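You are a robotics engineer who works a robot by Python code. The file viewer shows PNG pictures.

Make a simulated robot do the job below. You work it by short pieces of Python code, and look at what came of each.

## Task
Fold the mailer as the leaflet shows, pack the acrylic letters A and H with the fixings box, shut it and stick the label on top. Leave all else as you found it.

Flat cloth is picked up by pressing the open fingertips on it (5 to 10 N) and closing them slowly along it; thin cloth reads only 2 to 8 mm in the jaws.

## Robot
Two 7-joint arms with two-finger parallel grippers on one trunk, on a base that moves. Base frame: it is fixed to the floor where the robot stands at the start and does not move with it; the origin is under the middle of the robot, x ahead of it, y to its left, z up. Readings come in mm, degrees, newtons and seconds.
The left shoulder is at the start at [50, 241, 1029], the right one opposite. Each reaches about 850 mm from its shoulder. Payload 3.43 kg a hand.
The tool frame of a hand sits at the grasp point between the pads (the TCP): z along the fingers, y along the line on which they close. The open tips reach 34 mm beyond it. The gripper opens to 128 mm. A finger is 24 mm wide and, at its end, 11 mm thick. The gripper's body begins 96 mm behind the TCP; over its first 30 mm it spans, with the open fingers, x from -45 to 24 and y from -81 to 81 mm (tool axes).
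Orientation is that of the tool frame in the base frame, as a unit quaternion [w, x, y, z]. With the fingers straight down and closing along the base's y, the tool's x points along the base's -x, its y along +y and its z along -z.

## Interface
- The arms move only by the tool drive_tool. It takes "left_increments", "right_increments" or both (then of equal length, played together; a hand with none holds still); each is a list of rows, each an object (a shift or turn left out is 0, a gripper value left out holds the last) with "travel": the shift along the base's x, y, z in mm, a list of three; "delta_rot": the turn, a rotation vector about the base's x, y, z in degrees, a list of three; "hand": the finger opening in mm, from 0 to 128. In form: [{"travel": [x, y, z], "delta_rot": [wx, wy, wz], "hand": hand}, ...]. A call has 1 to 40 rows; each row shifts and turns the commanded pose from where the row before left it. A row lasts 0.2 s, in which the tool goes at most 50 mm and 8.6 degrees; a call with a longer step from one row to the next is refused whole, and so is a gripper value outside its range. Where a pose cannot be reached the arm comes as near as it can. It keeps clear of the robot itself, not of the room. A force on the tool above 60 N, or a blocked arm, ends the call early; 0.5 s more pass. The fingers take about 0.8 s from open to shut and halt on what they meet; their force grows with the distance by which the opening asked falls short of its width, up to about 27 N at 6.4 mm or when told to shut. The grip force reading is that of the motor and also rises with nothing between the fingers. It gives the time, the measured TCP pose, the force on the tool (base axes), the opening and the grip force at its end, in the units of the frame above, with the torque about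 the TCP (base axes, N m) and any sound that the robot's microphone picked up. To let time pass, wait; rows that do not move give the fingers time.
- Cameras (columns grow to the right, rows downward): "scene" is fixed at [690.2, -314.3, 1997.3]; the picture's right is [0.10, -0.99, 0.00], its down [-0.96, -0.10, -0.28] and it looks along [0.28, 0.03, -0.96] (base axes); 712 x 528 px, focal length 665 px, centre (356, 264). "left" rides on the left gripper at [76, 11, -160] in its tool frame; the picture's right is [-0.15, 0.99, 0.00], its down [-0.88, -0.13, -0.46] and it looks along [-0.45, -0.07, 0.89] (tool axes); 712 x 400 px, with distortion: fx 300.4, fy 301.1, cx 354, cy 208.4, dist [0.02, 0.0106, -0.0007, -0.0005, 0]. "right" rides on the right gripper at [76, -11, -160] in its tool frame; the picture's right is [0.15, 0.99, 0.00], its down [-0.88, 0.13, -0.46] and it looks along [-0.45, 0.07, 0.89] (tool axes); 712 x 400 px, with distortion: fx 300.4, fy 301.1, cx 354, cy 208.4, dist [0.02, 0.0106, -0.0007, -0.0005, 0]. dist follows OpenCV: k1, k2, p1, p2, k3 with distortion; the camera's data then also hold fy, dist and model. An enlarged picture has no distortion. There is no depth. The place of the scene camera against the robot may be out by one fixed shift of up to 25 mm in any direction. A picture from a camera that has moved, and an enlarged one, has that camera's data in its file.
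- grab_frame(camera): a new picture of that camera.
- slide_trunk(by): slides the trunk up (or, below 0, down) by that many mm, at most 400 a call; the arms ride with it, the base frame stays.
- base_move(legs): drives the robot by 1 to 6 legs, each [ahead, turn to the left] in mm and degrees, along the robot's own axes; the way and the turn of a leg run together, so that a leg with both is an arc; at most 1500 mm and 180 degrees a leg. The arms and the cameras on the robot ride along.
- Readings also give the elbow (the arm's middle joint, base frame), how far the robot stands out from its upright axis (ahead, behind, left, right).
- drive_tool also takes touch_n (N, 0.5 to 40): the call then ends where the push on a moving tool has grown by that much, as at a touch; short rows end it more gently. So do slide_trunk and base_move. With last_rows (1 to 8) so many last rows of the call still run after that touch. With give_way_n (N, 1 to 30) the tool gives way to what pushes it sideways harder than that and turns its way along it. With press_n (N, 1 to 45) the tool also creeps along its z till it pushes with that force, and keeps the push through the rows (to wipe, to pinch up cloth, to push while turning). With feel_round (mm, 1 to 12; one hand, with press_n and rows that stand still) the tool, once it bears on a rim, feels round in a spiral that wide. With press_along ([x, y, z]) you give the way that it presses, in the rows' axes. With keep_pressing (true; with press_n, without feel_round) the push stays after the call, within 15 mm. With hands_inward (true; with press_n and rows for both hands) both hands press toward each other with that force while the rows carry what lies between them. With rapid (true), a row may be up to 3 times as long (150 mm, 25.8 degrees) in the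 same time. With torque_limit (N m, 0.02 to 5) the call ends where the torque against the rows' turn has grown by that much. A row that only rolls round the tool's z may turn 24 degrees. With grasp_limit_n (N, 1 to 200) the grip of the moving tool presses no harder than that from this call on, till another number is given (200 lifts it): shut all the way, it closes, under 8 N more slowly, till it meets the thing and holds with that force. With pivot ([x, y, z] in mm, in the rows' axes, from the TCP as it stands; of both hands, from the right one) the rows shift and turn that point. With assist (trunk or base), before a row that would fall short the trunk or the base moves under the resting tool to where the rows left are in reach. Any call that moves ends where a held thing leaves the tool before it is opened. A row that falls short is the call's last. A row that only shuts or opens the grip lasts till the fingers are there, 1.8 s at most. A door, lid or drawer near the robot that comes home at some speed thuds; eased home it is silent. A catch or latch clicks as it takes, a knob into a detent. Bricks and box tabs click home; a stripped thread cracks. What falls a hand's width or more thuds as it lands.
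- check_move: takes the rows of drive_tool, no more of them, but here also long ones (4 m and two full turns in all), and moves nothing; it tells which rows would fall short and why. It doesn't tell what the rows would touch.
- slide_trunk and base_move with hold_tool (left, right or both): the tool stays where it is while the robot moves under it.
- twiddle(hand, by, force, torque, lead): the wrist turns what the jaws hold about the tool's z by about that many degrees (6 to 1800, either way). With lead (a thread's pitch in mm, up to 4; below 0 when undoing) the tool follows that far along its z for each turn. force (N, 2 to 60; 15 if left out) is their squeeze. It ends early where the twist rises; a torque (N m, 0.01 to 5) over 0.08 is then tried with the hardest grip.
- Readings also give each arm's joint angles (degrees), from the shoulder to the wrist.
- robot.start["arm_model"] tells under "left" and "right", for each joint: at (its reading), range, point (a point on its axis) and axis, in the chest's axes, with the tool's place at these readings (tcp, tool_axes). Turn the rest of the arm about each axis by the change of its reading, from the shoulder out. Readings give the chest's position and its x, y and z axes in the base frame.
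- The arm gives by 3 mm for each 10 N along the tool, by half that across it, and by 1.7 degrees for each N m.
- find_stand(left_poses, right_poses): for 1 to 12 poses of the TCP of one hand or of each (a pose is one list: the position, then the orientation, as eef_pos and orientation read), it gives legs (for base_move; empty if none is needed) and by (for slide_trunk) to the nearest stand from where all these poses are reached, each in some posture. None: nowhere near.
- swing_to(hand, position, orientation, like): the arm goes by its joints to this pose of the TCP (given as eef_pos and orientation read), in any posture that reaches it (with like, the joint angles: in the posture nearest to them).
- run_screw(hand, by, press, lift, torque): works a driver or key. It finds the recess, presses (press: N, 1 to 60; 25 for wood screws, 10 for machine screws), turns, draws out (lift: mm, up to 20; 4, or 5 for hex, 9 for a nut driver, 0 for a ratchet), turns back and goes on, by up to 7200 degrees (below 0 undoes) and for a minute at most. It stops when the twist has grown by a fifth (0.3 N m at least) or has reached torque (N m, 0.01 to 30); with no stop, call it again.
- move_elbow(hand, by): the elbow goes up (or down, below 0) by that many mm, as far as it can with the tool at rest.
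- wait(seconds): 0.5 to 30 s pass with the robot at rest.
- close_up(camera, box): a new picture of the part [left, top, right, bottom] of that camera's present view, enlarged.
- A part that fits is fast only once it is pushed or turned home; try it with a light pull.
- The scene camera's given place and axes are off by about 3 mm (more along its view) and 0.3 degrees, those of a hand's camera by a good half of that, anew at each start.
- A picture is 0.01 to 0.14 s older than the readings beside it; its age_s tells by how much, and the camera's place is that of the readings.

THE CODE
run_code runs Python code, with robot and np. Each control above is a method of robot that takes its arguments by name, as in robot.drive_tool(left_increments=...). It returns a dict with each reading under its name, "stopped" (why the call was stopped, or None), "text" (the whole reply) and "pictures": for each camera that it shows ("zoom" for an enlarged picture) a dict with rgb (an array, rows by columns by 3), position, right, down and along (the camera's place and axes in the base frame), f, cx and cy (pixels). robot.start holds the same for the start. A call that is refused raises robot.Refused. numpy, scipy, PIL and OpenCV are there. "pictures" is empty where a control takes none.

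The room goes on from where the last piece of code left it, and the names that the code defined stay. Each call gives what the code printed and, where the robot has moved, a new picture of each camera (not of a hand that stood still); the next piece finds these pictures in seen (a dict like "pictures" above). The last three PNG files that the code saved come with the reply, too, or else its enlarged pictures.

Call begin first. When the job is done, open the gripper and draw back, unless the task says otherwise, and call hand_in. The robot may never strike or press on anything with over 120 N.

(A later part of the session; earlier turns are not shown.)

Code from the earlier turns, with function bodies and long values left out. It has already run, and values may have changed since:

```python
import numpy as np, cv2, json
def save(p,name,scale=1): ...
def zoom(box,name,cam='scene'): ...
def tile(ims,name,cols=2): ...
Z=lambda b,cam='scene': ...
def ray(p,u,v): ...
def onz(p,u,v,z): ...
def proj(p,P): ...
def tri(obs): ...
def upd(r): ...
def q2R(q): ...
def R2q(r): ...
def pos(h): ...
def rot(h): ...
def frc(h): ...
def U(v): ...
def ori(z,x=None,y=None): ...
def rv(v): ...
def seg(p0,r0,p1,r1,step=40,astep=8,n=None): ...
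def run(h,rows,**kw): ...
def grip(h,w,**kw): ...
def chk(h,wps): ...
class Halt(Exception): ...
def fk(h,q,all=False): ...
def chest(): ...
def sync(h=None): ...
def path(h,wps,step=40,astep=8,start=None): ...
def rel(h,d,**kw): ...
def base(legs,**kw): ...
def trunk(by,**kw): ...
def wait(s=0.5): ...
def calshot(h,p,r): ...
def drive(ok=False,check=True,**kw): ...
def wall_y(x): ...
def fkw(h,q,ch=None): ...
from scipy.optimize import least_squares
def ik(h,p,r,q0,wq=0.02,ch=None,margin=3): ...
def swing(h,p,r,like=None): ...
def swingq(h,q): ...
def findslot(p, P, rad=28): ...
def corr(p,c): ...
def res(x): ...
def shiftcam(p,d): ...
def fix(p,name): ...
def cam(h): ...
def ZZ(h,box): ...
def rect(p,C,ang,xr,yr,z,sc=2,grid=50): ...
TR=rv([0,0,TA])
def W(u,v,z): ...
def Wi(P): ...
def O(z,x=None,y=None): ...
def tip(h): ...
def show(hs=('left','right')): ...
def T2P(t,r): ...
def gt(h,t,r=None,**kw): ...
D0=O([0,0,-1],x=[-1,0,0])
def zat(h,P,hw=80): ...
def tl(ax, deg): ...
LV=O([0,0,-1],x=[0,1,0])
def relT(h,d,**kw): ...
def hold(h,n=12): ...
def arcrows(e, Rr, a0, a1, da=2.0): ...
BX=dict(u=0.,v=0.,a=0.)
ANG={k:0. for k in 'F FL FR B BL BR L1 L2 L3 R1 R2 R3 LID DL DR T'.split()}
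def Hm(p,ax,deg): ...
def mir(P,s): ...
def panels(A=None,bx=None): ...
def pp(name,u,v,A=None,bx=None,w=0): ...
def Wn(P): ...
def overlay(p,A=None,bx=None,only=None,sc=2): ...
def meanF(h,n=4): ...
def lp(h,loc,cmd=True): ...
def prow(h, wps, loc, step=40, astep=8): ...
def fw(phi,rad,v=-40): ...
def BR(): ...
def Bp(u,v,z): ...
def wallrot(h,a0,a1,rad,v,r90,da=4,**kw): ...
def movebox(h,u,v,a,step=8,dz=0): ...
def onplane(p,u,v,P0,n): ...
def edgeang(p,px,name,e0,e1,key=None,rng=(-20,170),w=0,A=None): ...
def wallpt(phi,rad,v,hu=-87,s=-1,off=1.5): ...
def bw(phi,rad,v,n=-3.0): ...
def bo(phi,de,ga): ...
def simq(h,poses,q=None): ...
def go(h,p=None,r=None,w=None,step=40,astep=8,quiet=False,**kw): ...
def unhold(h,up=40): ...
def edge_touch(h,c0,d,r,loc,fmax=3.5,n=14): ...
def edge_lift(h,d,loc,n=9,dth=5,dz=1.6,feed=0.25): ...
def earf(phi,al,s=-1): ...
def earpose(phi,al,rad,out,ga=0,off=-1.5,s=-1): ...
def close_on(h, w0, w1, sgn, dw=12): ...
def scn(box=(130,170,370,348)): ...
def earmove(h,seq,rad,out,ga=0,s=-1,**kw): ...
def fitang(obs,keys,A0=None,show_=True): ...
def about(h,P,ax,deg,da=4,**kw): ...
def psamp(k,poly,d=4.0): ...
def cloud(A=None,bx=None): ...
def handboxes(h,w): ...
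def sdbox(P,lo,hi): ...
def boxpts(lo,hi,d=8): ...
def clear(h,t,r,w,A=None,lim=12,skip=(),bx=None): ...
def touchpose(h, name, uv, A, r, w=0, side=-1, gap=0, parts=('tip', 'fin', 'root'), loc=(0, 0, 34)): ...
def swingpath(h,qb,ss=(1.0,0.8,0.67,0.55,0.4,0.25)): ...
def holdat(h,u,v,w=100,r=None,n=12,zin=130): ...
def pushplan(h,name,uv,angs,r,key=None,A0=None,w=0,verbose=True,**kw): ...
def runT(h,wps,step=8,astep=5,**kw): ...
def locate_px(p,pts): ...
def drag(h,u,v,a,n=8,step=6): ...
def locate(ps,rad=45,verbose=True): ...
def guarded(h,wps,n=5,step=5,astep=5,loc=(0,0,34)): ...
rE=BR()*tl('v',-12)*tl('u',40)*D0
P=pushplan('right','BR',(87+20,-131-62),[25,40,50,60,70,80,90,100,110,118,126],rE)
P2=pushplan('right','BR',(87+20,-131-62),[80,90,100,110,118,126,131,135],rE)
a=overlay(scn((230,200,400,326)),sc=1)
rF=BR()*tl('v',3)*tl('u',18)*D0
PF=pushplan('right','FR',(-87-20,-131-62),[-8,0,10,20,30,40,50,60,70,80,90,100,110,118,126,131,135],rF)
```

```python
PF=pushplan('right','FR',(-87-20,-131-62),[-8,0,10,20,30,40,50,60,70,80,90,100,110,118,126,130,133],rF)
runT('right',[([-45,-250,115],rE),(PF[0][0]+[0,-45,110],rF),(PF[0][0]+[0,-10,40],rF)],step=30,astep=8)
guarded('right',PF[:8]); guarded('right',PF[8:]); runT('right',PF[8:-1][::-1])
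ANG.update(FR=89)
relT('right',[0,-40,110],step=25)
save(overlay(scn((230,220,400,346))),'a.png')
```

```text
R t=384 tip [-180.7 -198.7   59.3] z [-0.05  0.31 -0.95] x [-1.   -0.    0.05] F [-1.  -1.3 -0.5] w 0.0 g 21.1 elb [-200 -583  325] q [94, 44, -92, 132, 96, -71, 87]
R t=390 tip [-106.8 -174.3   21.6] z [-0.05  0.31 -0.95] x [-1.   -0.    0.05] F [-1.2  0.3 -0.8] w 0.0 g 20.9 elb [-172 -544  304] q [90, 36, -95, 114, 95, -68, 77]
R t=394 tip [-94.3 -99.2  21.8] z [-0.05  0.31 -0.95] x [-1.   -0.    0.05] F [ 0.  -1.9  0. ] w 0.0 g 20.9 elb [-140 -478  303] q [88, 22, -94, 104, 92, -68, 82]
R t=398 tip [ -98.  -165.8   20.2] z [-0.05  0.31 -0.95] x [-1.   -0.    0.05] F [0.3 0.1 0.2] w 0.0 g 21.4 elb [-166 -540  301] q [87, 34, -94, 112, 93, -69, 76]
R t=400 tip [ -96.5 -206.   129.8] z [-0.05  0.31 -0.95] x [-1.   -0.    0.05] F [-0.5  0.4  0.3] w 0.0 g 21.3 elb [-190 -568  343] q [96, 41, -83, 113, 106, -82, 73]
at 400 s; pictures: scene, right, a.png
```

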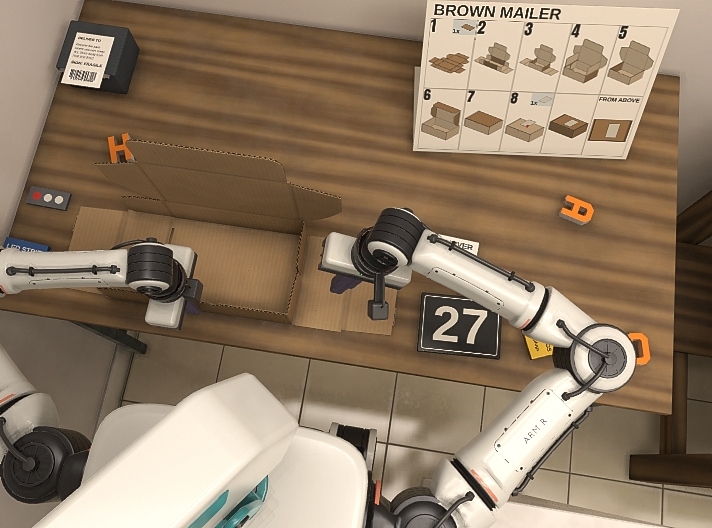

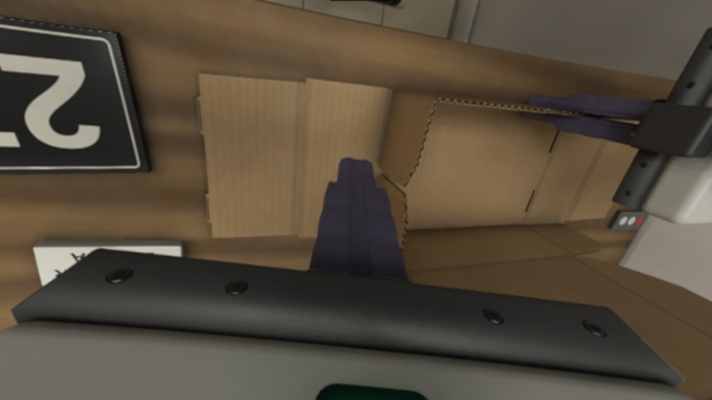

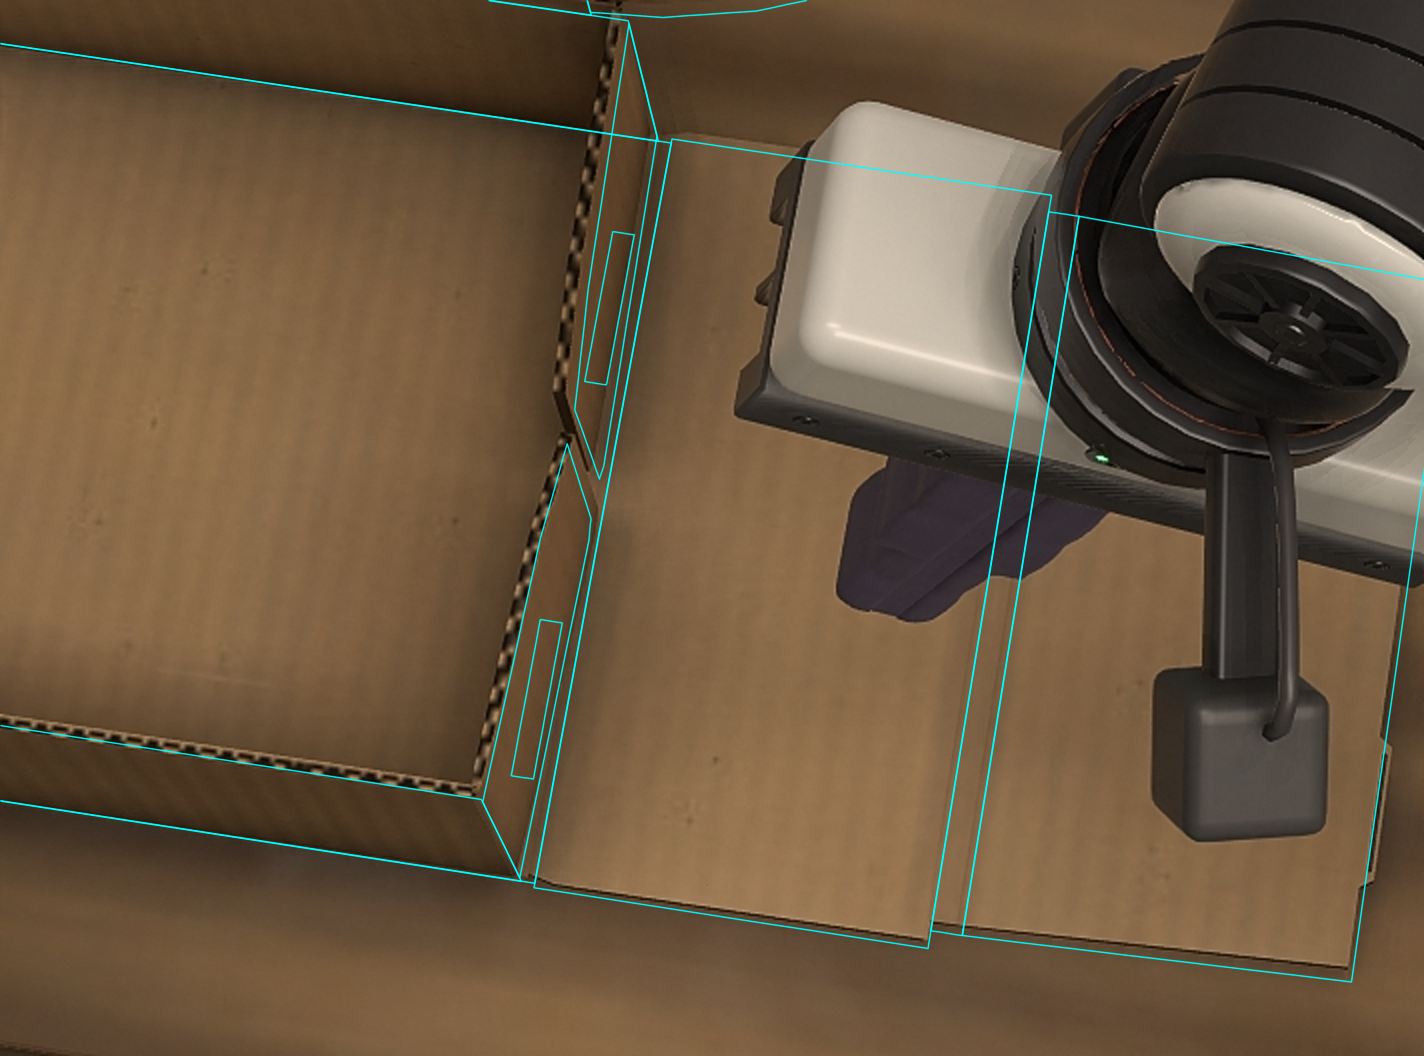

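```python
relT('left',[0,0,2.5],quiet=True); grip('left',40)
gt('left',Bp(-87,50,115),BR()*LV,quiet=True); sync('left')
locate([scn(),cam('left')])
gt('left',Bp(-8,55,115),BR()*LV,w=100); gt('left',Bp(-8,55,12),step=25)
gt('left',Bp(10,55,12),step=4)
hold('left',15)
locate([scn(),cam('left')])
ANG.update(B=89,F=89)
save(overlay(scn((100,110,410,340))),'a.png')
```

```text
L t=401 tip [-149.4   50.8   20.8] z [ 0.  0. -1.] x [-0.  1.  0.] F [ 0.5 -0.2  0.1] w 39.7 g 0.1 elb [-228  341  308] q [89, 53, -94, 131, 86, -87, -11]
box [-62.1, 3.0, 0.4] slots [1, 2, 3] res 0.9
L t=403 tip [-72.4  57.9 114.8] z [-0.  0. -1.] x [-0.  1.  0.] F [ 0.4  0.1 -0.2] w 100.2 g 0.1 elb [-210  319  342] q [99, 48, -86, 112, 100, -98, -24]
L t=404 tip [-73.   56.8  10.9] z [-0.  0. -1.] x [-0.  1.  0.] F [ 0.  -0.5 -0.3] w 100.2 g 0.1 elb [-212  321  297] q [87, 48, -92, 114, 86, -87, -23]
L t=406 tip [-53.   57.   11.7] z [-0.  0. -1.] x [-0.  1.  0.] F [-0.   0.2 -0.6] w 100.2 g 0.1 elb [-206  317  296] q [86, 46, -91, 110, 86, -87, -26]
  >> stopped in row 5 (left hand): the force on the tool changed by as much as was asked; the commanded pose now lies on the row's line, as far along as the tool got
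L t=409 tip [-52.   56.5   0.4] z [-0.  0. -1.] x [-0.  1.  0.] F [-2.5  2.8 14. ] w 100.2 g 0.1 elb [-203  318  291] q [85, 46, -92, 109, 85, -86, -26]
box [-62.8, 3.7, -0.1] slots [2, 2, 3] res 1.4
at 409 s; pictures: scene, left, a.png
```

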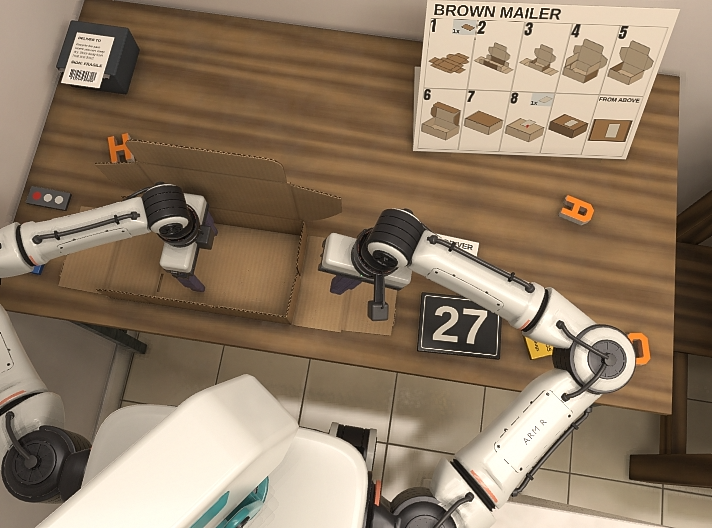

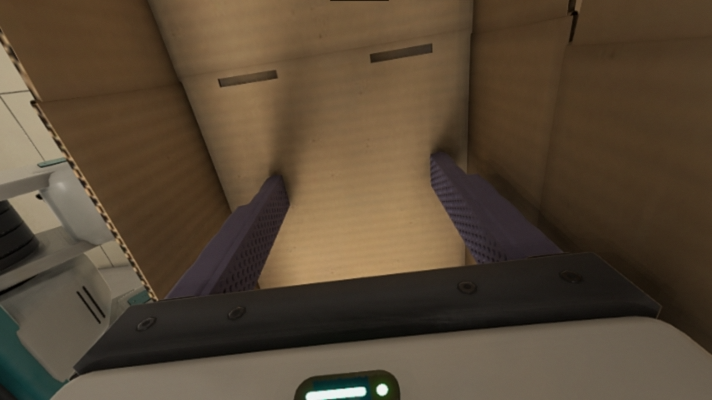

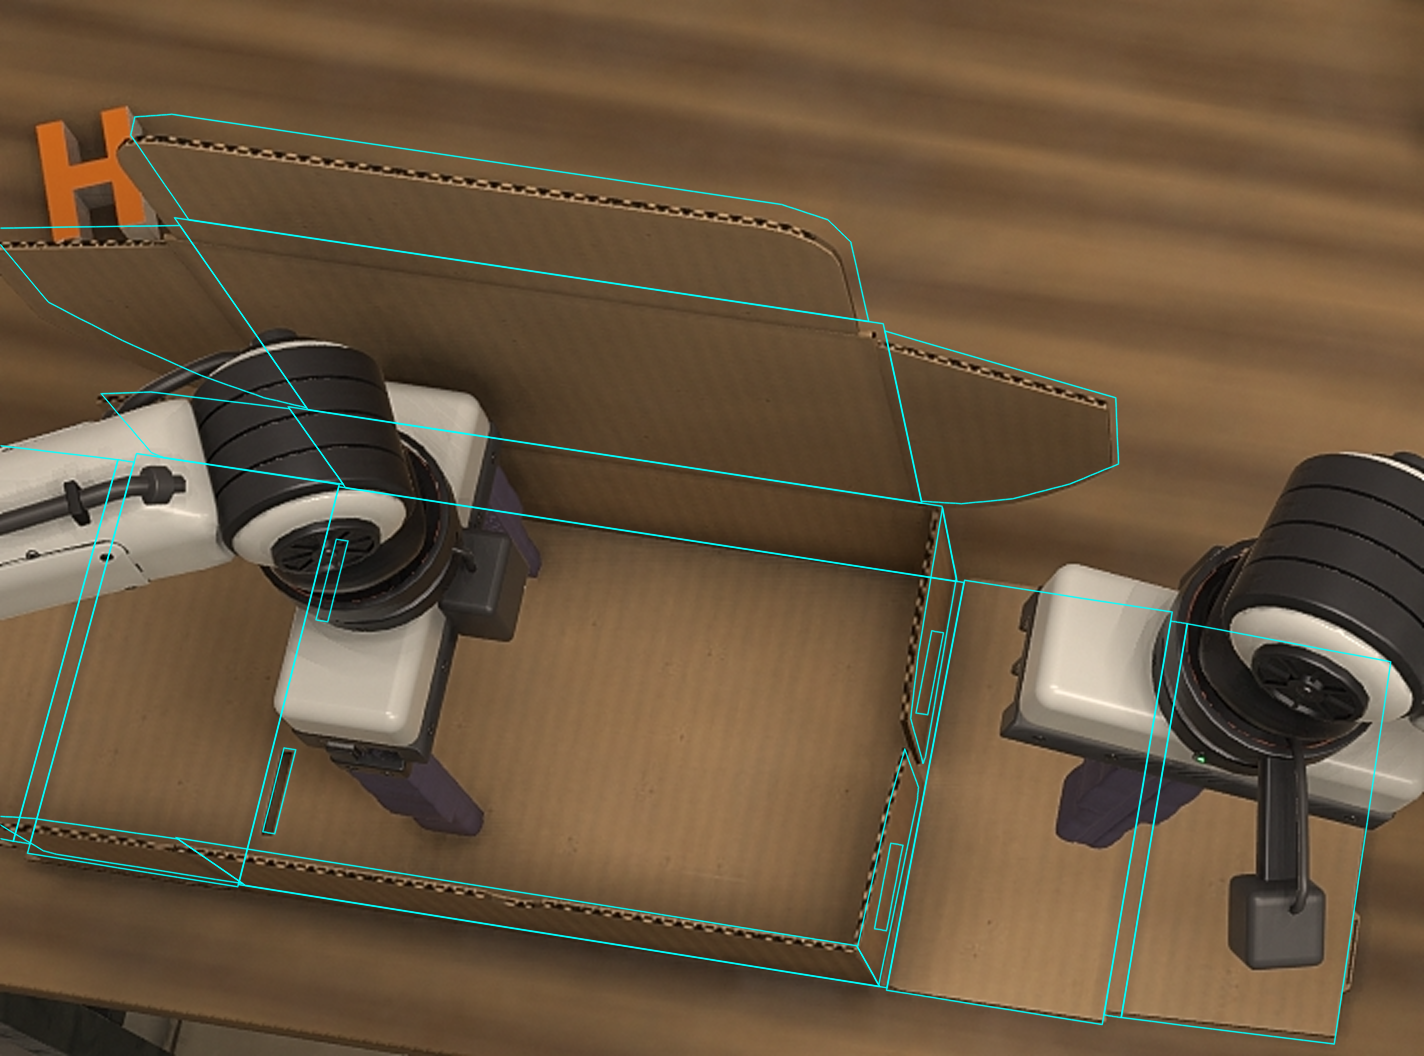

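```python
BX.update(u=-62.3,v=3.2,a=0.4)
unhold('left',18); gt('left',Bp(10,55,12),w=80,step=5); gt('left',Bp(21,55,12),step=3); hold('left',15)
loc=[0,-64,33]
r0=BR()*tl('u',2.5)*D0
run('right',prow('right',[(Bp(0,-322,110),r0,128),(Bp(0,-322,25),r0)],loc,step=30))
print(clear('right',Wi(tip('right'))-[0,0,25],r0,128))
locate([scn(),cam('left')])
save(overlay(scn((100,110,410,340))),'a.png')
```

```text
resync left [ 1.8 -1.2  7.6]
L t=410 tip [-53.8  57.5  10.8] z [ 0.  0. -1.] x [-0.  1.  0.] F [-0.7 -0.3  0.1] w 100.2 g 0.2 elb [-205  316  296] q [86, 47, -91, 110, 86, -88, -26]
L t=410 tip [-52.1  58.3  11.8] z [ 0.  0. -1.] x [-0.  1.  0.] F [-0.2 -0.4  0.4] w 80.4 g 0.0 elb [-205  314  300] q [86, 47, -91, 110, 86, -88, -26]
L t=411 tip [-41.6  58.   12.1] z [ 0.  0. -1.] x [-0.01  1.    0.  ] F [-0.3  0.4 -0.6] w 80.4 g 0.0 elb [-199  312  299] q [86, 45, -90, 107, 86, -88, -28]
  >> stopped in row 6 (left hand): the force on the tool changed by as much as was asked; the commanded pose now lies on the row's line, as far along as the tool got
L t=414 tip [-39.8  57.7   0.9] z [ 0.  0. -1.] x [-0.  1.  0.] F [ 0.5  2.6 14. ] w 80.5 g 0.6 elb [-199  312  290] q [85, 45, -91, 106, 85, -87, -28]
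['R1/tip+ 5.8', 'R3/tip- 7.7', 'table/tip- 2.8']
box [-62.4, 4.5, 0.2] slots [2, 2, 3] res 1.1
at 416 s; pictures: scene, right, left, a.png
```

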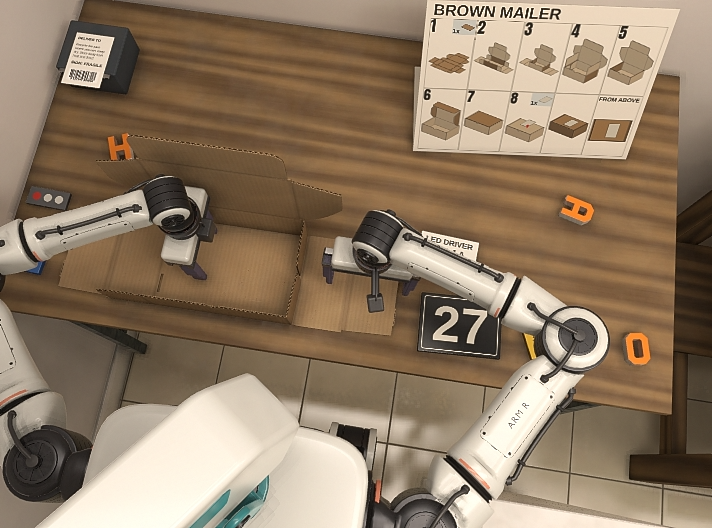

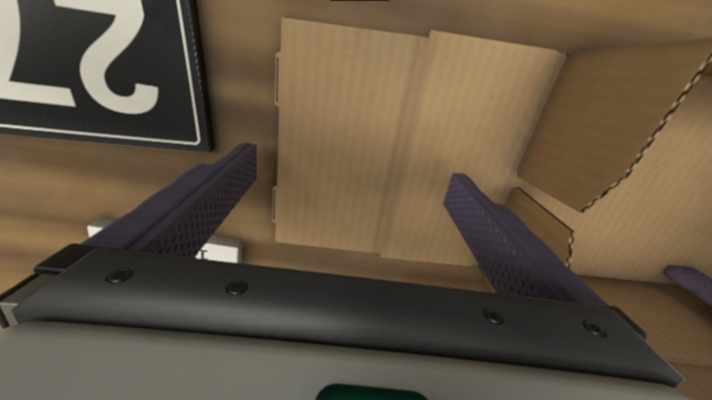

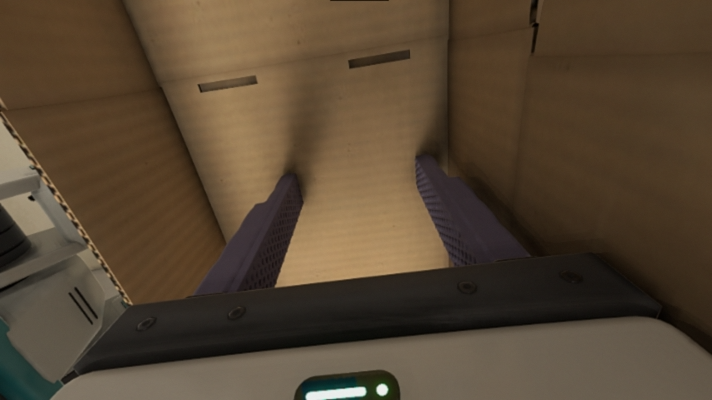

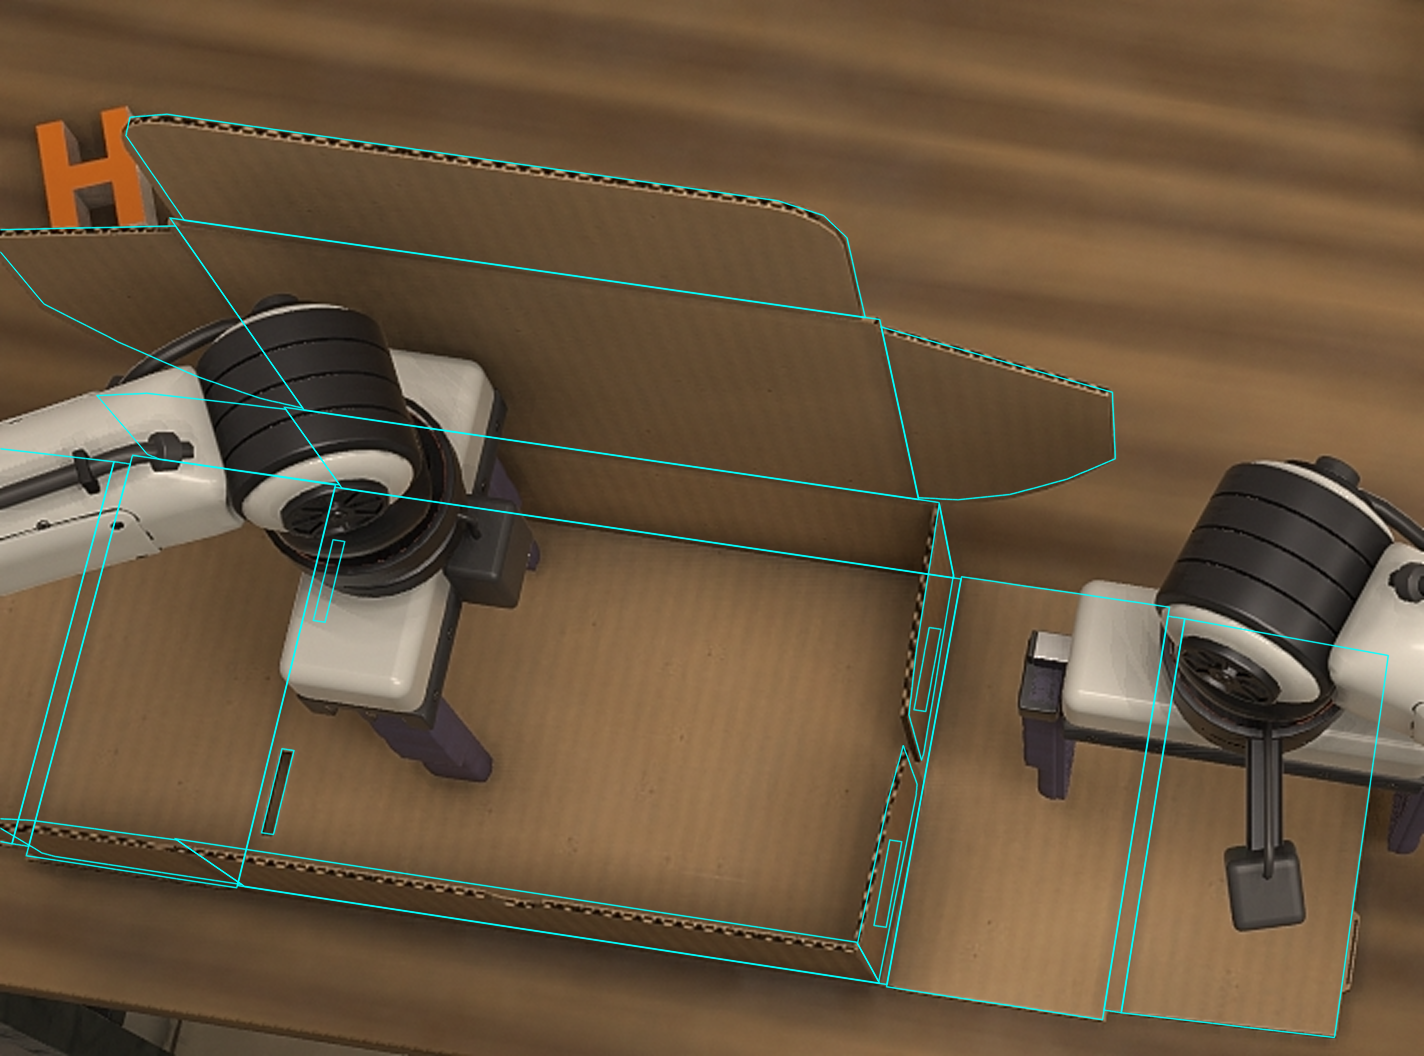

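```python
BX.update(u=-62.3,v=3.5,a=0.4); ANG.update(B=89.3,F=88.5,BR=90.5,FR=90)
edge_touch('right',Bp(0,-321,0),[0,1,0],r0,loc,fmax=3.5)
edge_lift('right',[0,1,0],loc,n=8,dth=2.5,feed=0.15)
for a0,a1 in((8,20),(20,35),(35,50)):
    run('right',arcrows([0,-1,0],89.5,a0,a1,2.5)); print(a1,lp('right',loc,False),meanF('right'))
save(overlay(cam('right'),{'R2':25,'R3':25}),'a.png')
```

```text
>> stopped in row 7 (right hand): the force on the tool changed by as much as was asked; the commanded pose now lies on the row's line, as far along as the tool got
table [ -59.2 -319.4    0.1] [-0.5  1.2  0.8]
10 edge [ -58.4 -309.4   -0.7] [ 0.7 -6.2 -0.5]
lift [ -59.  -309.3   11.9] [ 2.2 -5.2 -0.3]
R t=435 tip [ -59.6 -249.    33.2] z [-0.    0.34 -0.94] x [-1.   -0.01 -0.  ] F [ 2.2 -5.2 -0.3] w 127.8 g 0.1 elb [-218 -597  292] q [86, 49, -89, 111, 96, -71, 60]
20 [ -59.3 -306.3   29.6] [ 0.7 -6.2  0.4]
35 [ -59.6 -289.9   50.7] [-0.1 -1.7 -0.3]
50 [ -59.3 -275.6   67.3] [ 0.8 -1.2  0.8]
at 442 s; pictures: scene, right, a.png
```

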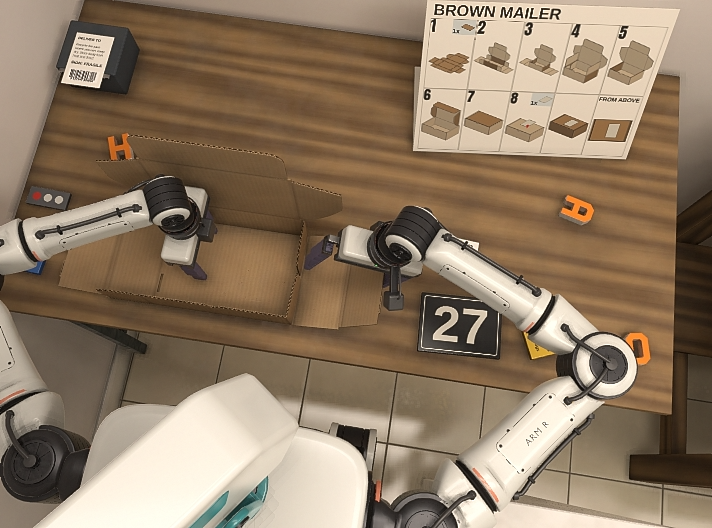

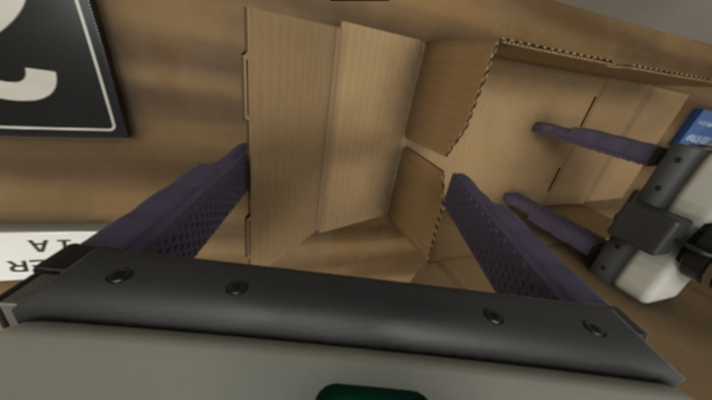

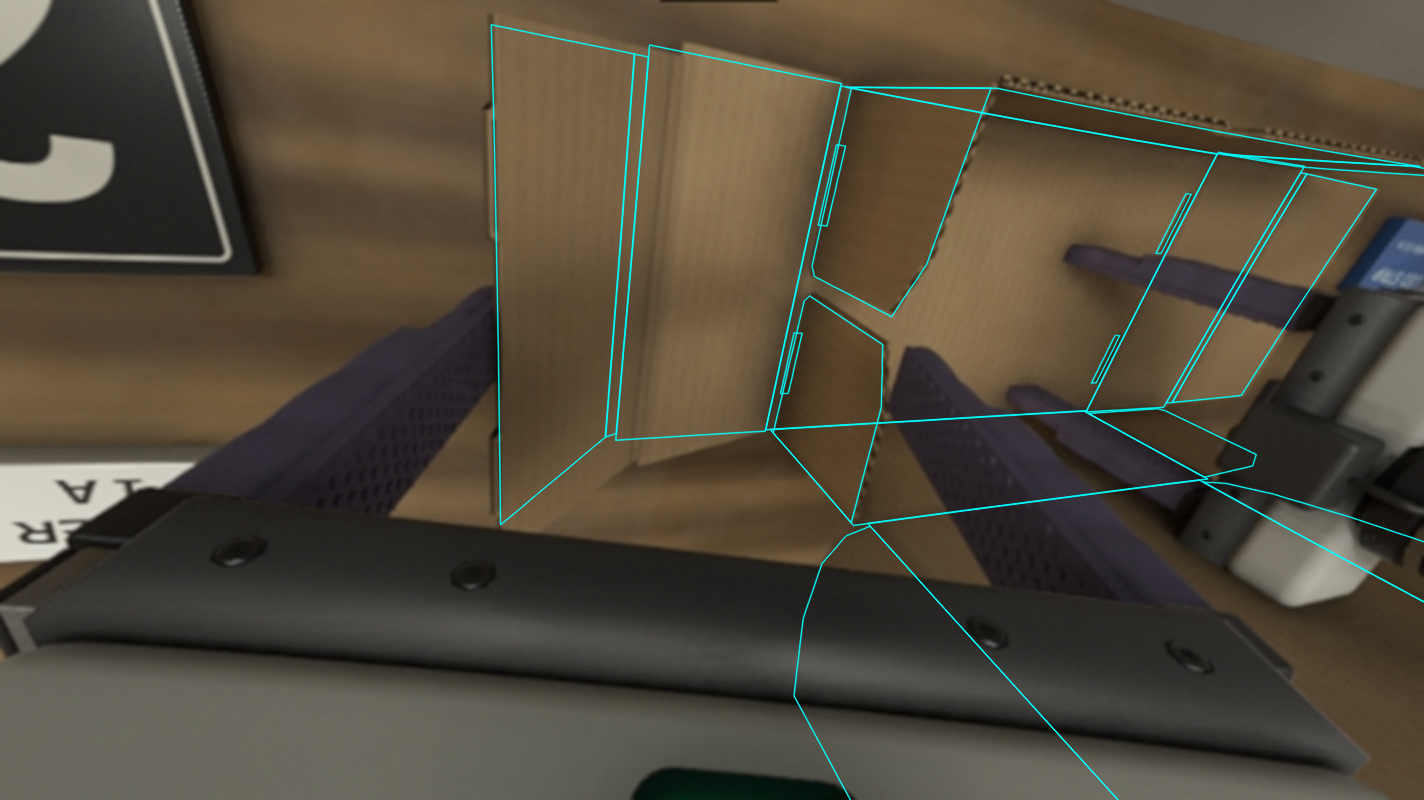

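```python
Rp=cam('right')
def fitside(n,obs,x0=(25,10)):
    def f(x):
        A={**ANG,n+'1':x[0],n+'2':x[1]/2,n+'3':x[1]/2}
        return np.concatenate([proj(p,Wn(pp(nm,u,v,A)))[0]-np.array(px) for p,px,nm,u,v in obs])
    s=least_squares(f,x0); print('outer %.1f sigma %.1f'%tuple(s.x),s.fun); ANG.update({n+'1':s.x[0],n+'2':s.x[1]/2,n+'3':s.x[1]/2}); return s.x
fitside('R',[(Rp,(341.5,21),'R1',-88,-222),(Rp,(319,232.5),'R1',88,-222),(Rp,(246,6.5),'R3',-81,-315)])
save(overlay(Rp),'a.png')
```

```text
outer 18.3 sigma 26.2 [-0.2  1.6 -0.6  1.2 -0.4  2.7]
at 442 s; pictures: a.png
```

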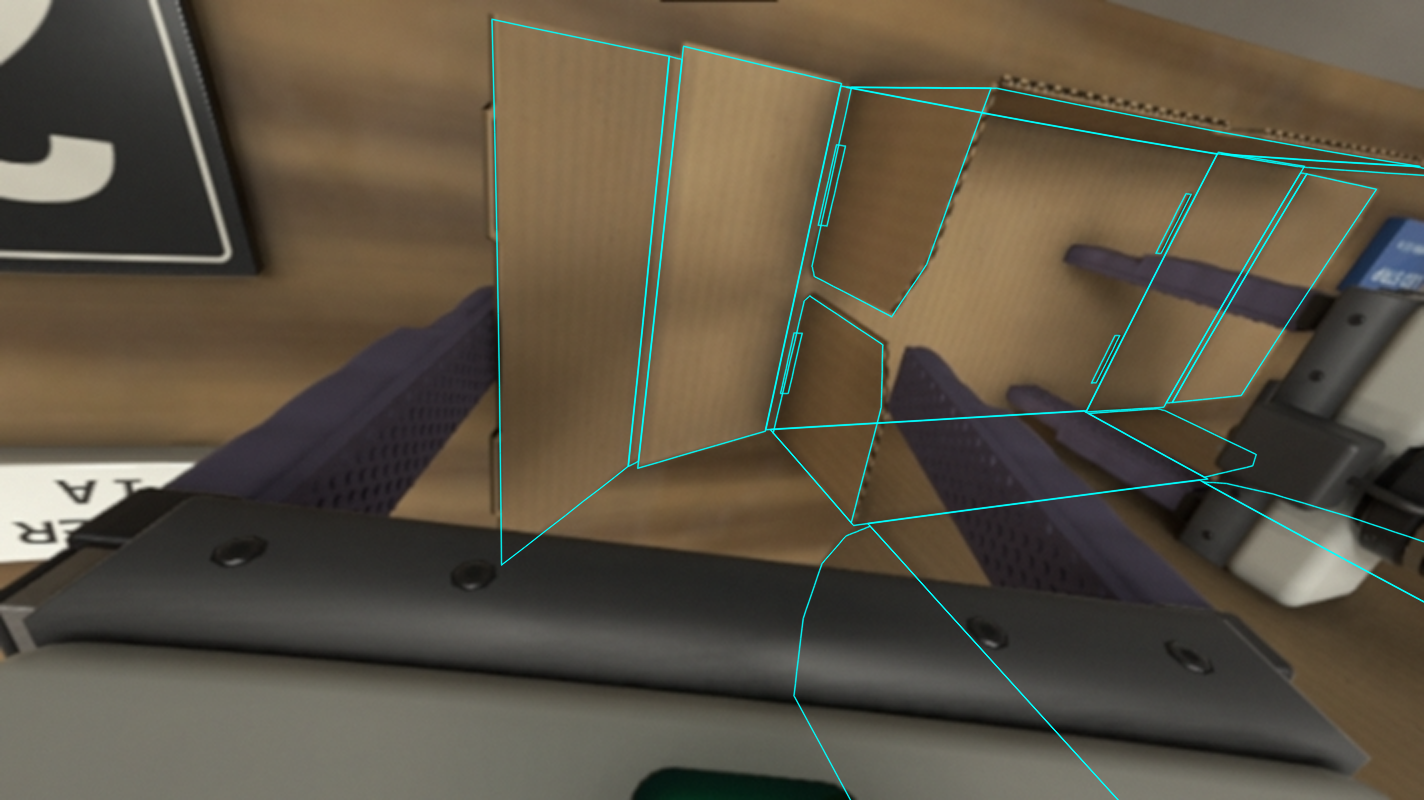

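```python
def sideA(n,o,sg): return {n+'1':o,n+'2':sg/2,n+'3':sg/2}
def sideo(n,th): return BR()*tl('u',th if n=='R' else -th)*D0
def lowplan(h,n,seq,w=128):
    s=-1 if n=='R' else 1; out=[]
    for o,sg,d,th in seq:
        A=sideA(n,o,sg); r=sideo(n,th); t=touchpose(h,n+'3',(0,s*(229+d)),A,r,w,loc=(0,s*w/2,34),parts=('tip'+'+-'[s<0],'fin'+'+-'[s<0]))
        c=[x for x in clear(h,t,r,w,A,lim=8) if not x.startswith((n+'3/tip',n+'3/fin'))]
        if c: print(o,sg,c)
        out.append((t,r))
    return out
PL=lowplan('right','R',[(20,26,78,25),(24,26,70,35),(28,26,62,45),(33,27,52,55),(40,28,45,62),(50,30,45,68),(60,31,45,70),(70,33,45,70),(80,35,45,70),(85,35.5,45,70),(89,36,45,70)])
print(Wi(tip('right')),PL[0][0])
guarded('right',PL[:5],astep=3); guarded('right',PL[5:8])
tile([overlay(cam('right'),sideA('R',70,33),sc=1),overlay(scn((230,200,400,326)),sideA('R',70,33),sc=1)],'a.png')
```

```text
[ -59.7 -215.4   89.6] [ -60.7 -219.4  113. ]
R t=446 tip [ -61.  -193.1  158.1] z [ 0.    0.88 -0.47] x [-1.   -0.   -0.01] F [-0.2 -1.1 -0.4] w 127.8 g 0.0 elb [-275 -643  264] q [71, 61, -72, 111, 130, -52, 32]
R t=450 tip [ -62.4 -132.4  193.4] z [-0.    0.94 -0.34] x [-1.   -0.   -0.01] F [-0.1 -1.6 -0.3] w 127.8 g 0.1 elb [-246 -619  251] q [70, 54, -70, 112, 131, -44, 35]
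at 450 s; pictures: scene, right, a.png
```

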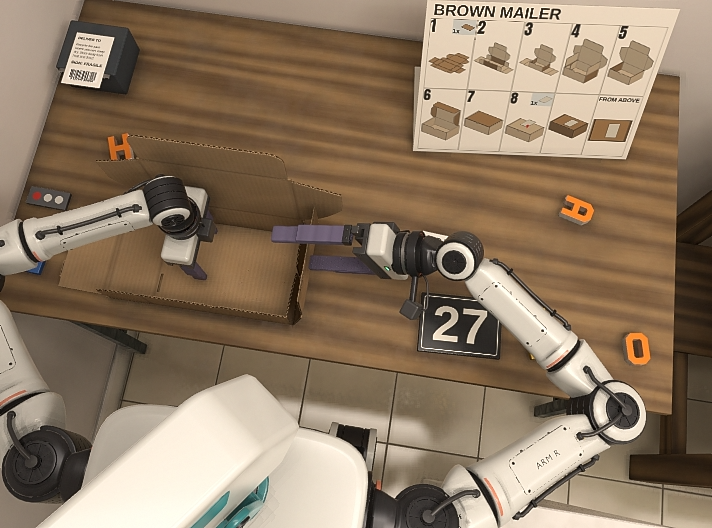

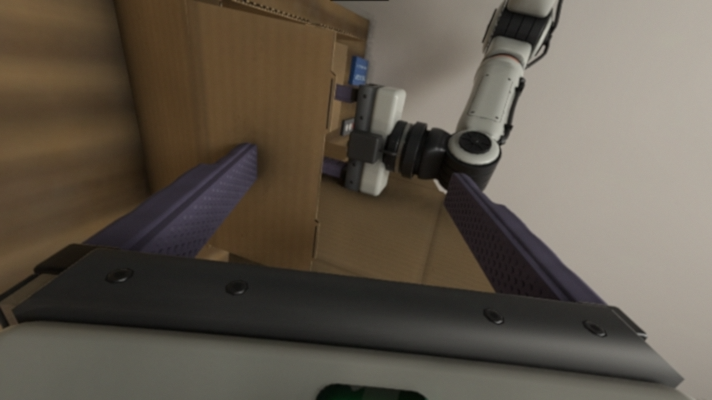

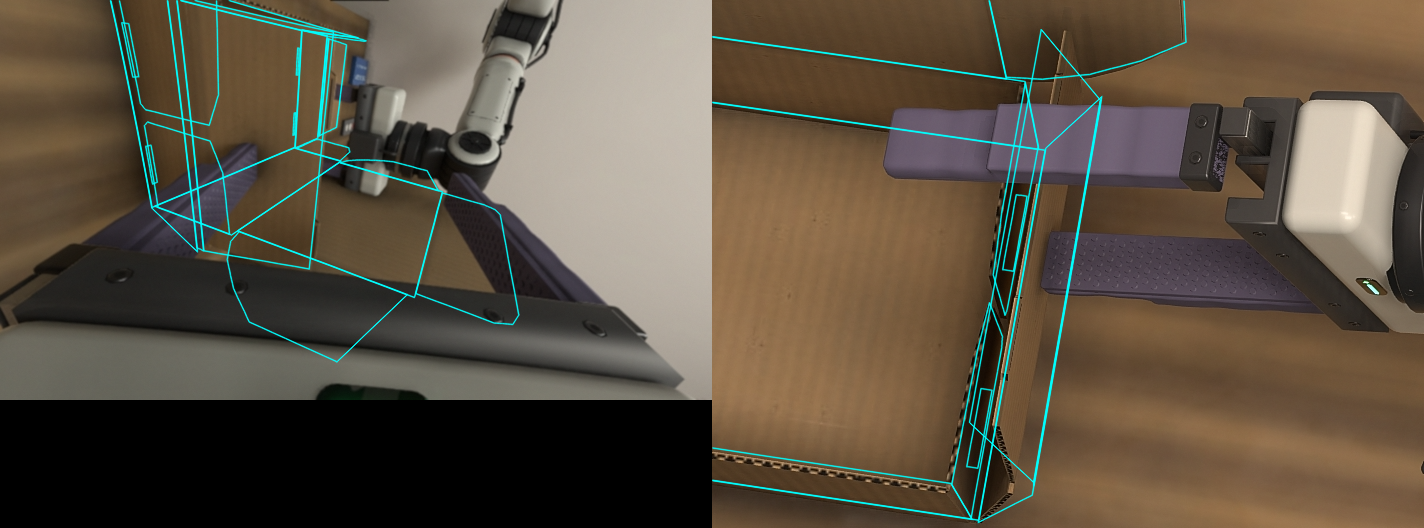

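```python
guarded('right',PL[8:])
Sp=scn((230,200,400,326))
tile([overlay(cam('right'),sideA('R',89,36),sc=1),overlay(Sp,sideA('R',89,36),sc=1),Sp['rgb']],'a.png')
```

```text
R t=452 tip [-63.4 -89.8 191.8] z [-0.    0.94 -0.35] x [-1. -0. -0.] F [-0.2 -4.  -1.5] w 127.8 g 0.2 elb [-220 -594  251] q [73, 48, -74, 112, 126, -39, 41]
at 452 s; pictures: scene, right, a.png
```

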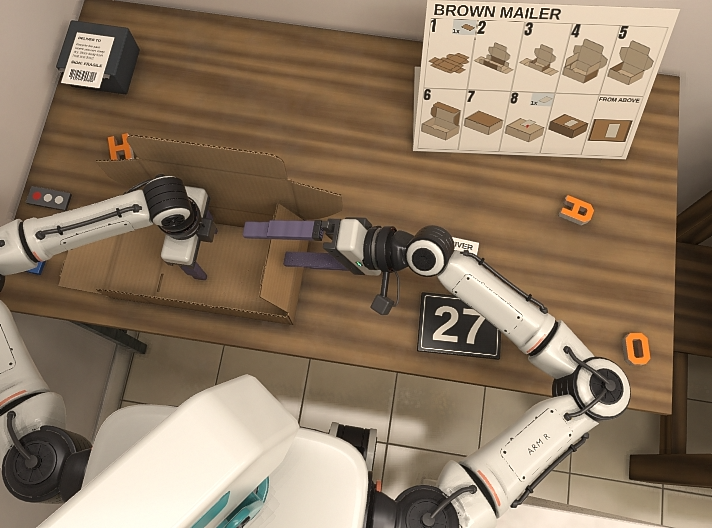

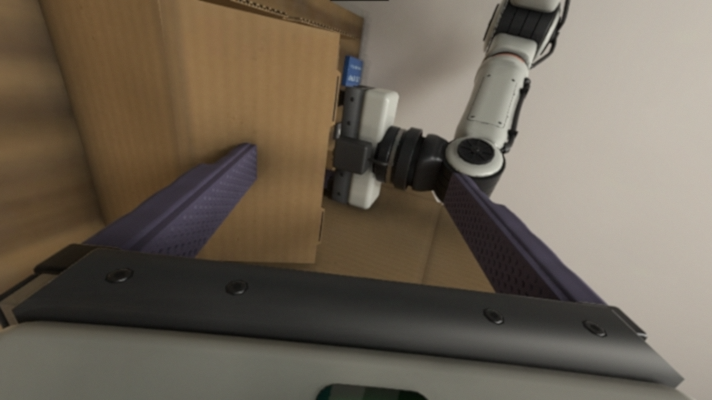

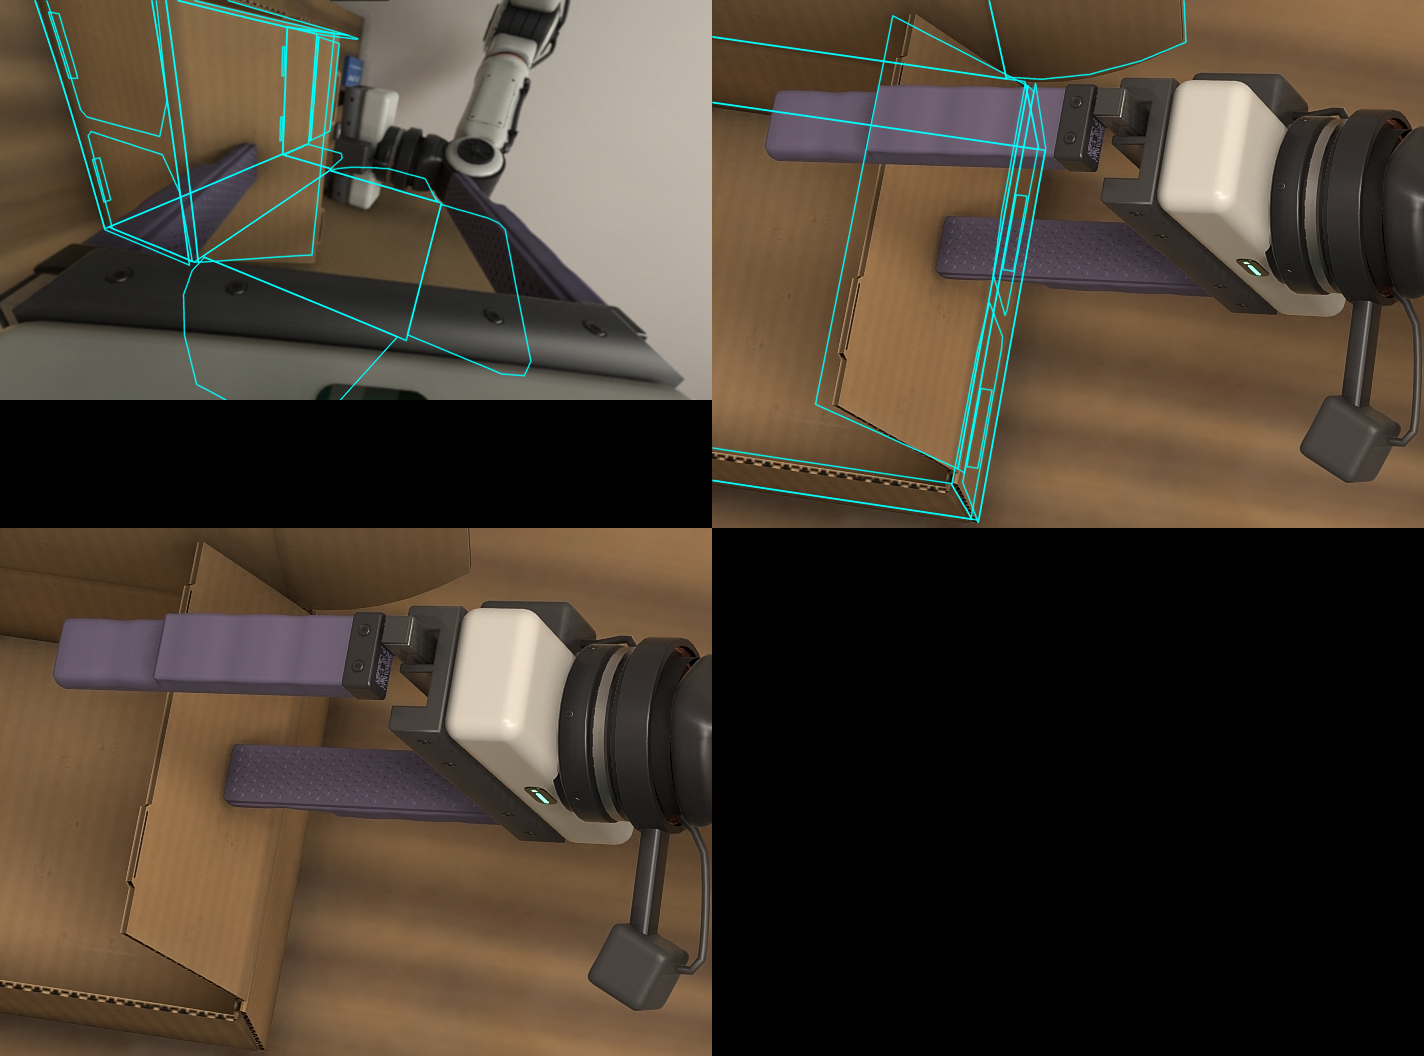

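```python
_Hm=Hm
def panels(A=None,bx=None):
    A={**ANG,**(A or {})}; bx=bx or BX; z=-1.5
    M0=Hm([0,0,0],[0,0,1],bx['a']); M0[:2,3]=[bx['u'],bx['v']]
    o={}; o['base']=(M0,[(-87,-134),(87,-134),(87,134),(-87,134)])
    MF=M0@Hm([-87.5,0,z],[0,1,0],A['F']); o['F']=(MF,[(-87,-131),(-175.5,-131),(-175.5,131),(-87,131)])
    MB=M0@Hm([87.5,0,z],[0,-1,0],A['B']); o['B']=(MB,[(87,-131),(175,-131),(175,131),(87,131)])
    ML=MB@Hm([175,0,z],[0,-1,0],A['LID']); o['LID']=(ML,[(175,-123),(344,-123),(344,123),(175,123)])
    o['T']=(ML@Hm([344,0,z],[0,-1,0],A['T']),[(344,-118),(405,-118),(419,-112),(425,-98),(425,98),(419,112),(405,118),(344,118)])
    for s,n in((1,'L'),(-1,'R')):
        ear=[(91,131),(90,209),(94,213),(157,213),(168,189),(173,131)]
        o['F'+n]=(MF@Hm([0,130.7*s,z],[s,0,0],A['F'+n]),mir([(-u,v) for u,v in ear],s))
        o['B'+n]=(MB@Hm([0,130.7*s,z],[s,0,0],A['B'+n]),mir(ear,s))
        M1=M0@Hm([0,134*s,z],[s,0,0],A[n+'1']); o[n+'1']=(M1,mir([(-88,134),(88,134),(88,222),(-88,222)],s))
        M2=M1@Hm([0,222*s,z],[s,0,0],A[n+'2']); o[n+'2']=(M2,mir([(-84,222),(84,222),(84,229),(-84,229)],s))
        M3=M2@Hm([0,229*s,z],[s,0,0],A[n+'3']); o[n+'3']=(M3,mir([(-84,229),(84,229),(81,315),(-81,315)],s))
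        o['D'+n]=(ML@Hm([0,123*s,z],[s,0,0],A['D'+n]),mir([(177,123),(181,139),(195,160),(220,183),(248,202),(310,202),(338,123)],s))
        for k in(-1,1): o['slot%s%d'%(n,k)]=(M0,mir([(k*28,124.5),(k*64,124.5),(k*64,129.5),(k*28,129.5)],s))
    return o
def straddle(n,o,sg,d=45,d2=45,gap=1.5,u=0):
    s=-1 if n=='R' else 1; A=sideA(n,o,sg)
    Pu=pp(n+'3',u,s*(229+d),A,w=-3); Pl=pp(n+'1',u,s*(222-d2),A,w=-3-gap)
    e=rv([0,0,-BX['a']]).apply(Pu-Pl); th=np.degrees(np.arctan2(e[2],-s*e[1]))
    return (Pu+Pl)/2,sideo(n,th),float(np.linalg.norm(e)),th
def splan(h,n,sgs,**kw):
    out=[]
    for sg in sgs:
        t,r,w,th=straddle(n,90,sg,**kw); c=[x for x in clear(h,t,r,w,sideA(n,90,sg),lim=6) if not x.startswith((n+'3/tip',n+'1/tip'))]
        print(sg,t,'w %.1f th %.1f'%(w,th),c); out.append((t,r,w))
    return out
SP=splan('right','R',[32,50,64,76,88,98,108,118,128,138,148,158,166,173,180])
```

```text
32 [ -61.4 -119.7   86.8] w 94.8 th 73.1 ['FR/tip- 4.8', 'BR/tip- 5.5']
50 [ -61.5 -113.8   82.2] w 90.5 th 64.1 ['FR/tip- 4.8', 'BR/tip- 5.5']
64 [ -61.5 -110.2   77.5] w 85.7 th 57.1 ['FR/tip- 4.8', 'BR/tip- 5.5']
76 [ -61.5 -108.2   72.9] w 80.7 th 51.2 ['FR/tip- 4.8', 'BR/tip- 5.5']
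88 [ -61.5 -107.1   68.1] w 74.9 th 45.2 ['FR/tip- 4.8', 'BR/tip- 5.5']
98 [ -61.5 -107.    63.9] w 69.4 th 40.2 ['FR/tip- 4.8', 'BR/tip- 5.5']
108 [ -61.5 -107.5   59.8] w 63.5 th 35.2 ['FR/tip- 4.8', 'BR/tip- 5.5']
118 [ -61.5 -108.8   55.9] w 57.2 th 30.2 ['FR/tip- 4.8', 'BR/tip- 5.5']
128 [ -61.5 -110.7   52.3] w 50.5 th 25.3 ['FR/tip- 4.8', 'BR/tip- 5.5']
138 [ -61.5 -113.1   49. ] w 43.5 th 20.3 ['FR/tip- 4.8', 'BR/tip- 5.5']
148 [ -61.5 -116.1   46.3] w 36.1 th 15.3 ['FR/tip- 4.8', 'BR/tip- 5.5']
158 [ -61.4 -119.4   44.1] w 28.6 th 10.4 ['FR/tip- 4.8', 'BR/tip- 5.5']
166 [ -61.4 -122.4   42.8] w 22.4 th 6.5 ['FR/tip- 4.8', 'BR/tip- 5.5']
173 [ -61.4 -125.    42. ] w 17.0 th 3.2 ['FR/tip- 4.8', 'BR/tip- 5.5', 'R2/fin+ 4.5']
180 [ -61.4 -127.7   41.5] w 11.5 th 0.0 ['FR/fin+ 3.7', 'BR/tip+ 3.0', 'R1/fin- 1.5', 'R2/fin+ 1.5']
at 452 s; pictures: none, as the robot has not moved
```

```python
def upper(n,o,sg,r,w,d=45,gap=0):
    s=-1 if n=='R' else 1
    return pp(n+'3',0,s*(229+d),sideA(n,o,sg),w=-3-gap)+(TR.inv()*r).apply([0,s*w/2,0])
runT('right',PL[5:-1][::-1],step=10)
relT('right',[0,-25,0],quiet=True)
t0,r0,w0=SP[0]
pre=upper('R',50,10,r0,w0,gap=8); print(pre,clear('right',pre,r0,w0,sideA('R',58,14)))
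runT('right',[(pre,r0,w0)],step=15)
tile([overlay(cam('right'),sideA('R',58,14),sc=1),overlay(scn((230,200,400,326)),sideA('R',58,14),sc=1)],'a.png')
```

```text
R t=455 tip [ -61.4 -176.2  176. ] z [-0.    0.93 -0.37] x [-1.   -0.   -0.01] F [0.3 0.8 0.7] w 127.8 g 0.0 elb [-271 -637  252] q [67, 60, -69, 111, 135, -49, 28]
[ -60.6 -235.6   60.5] ['plate/body 11.3', 'table/tip- 7.7']
R t=458 tip [ -60.6 -235.8   58.7] z [-0.    0.96 -0.28] x [-1.   -0.   -0.01] F [-0.9 -0.2  0. ] w 94.9 g 0.1 elb [-309 -645  205] q [47, 62, -66, 98, 147, -54, -4]
at 458 s; pictures: scene, right, a.png
```

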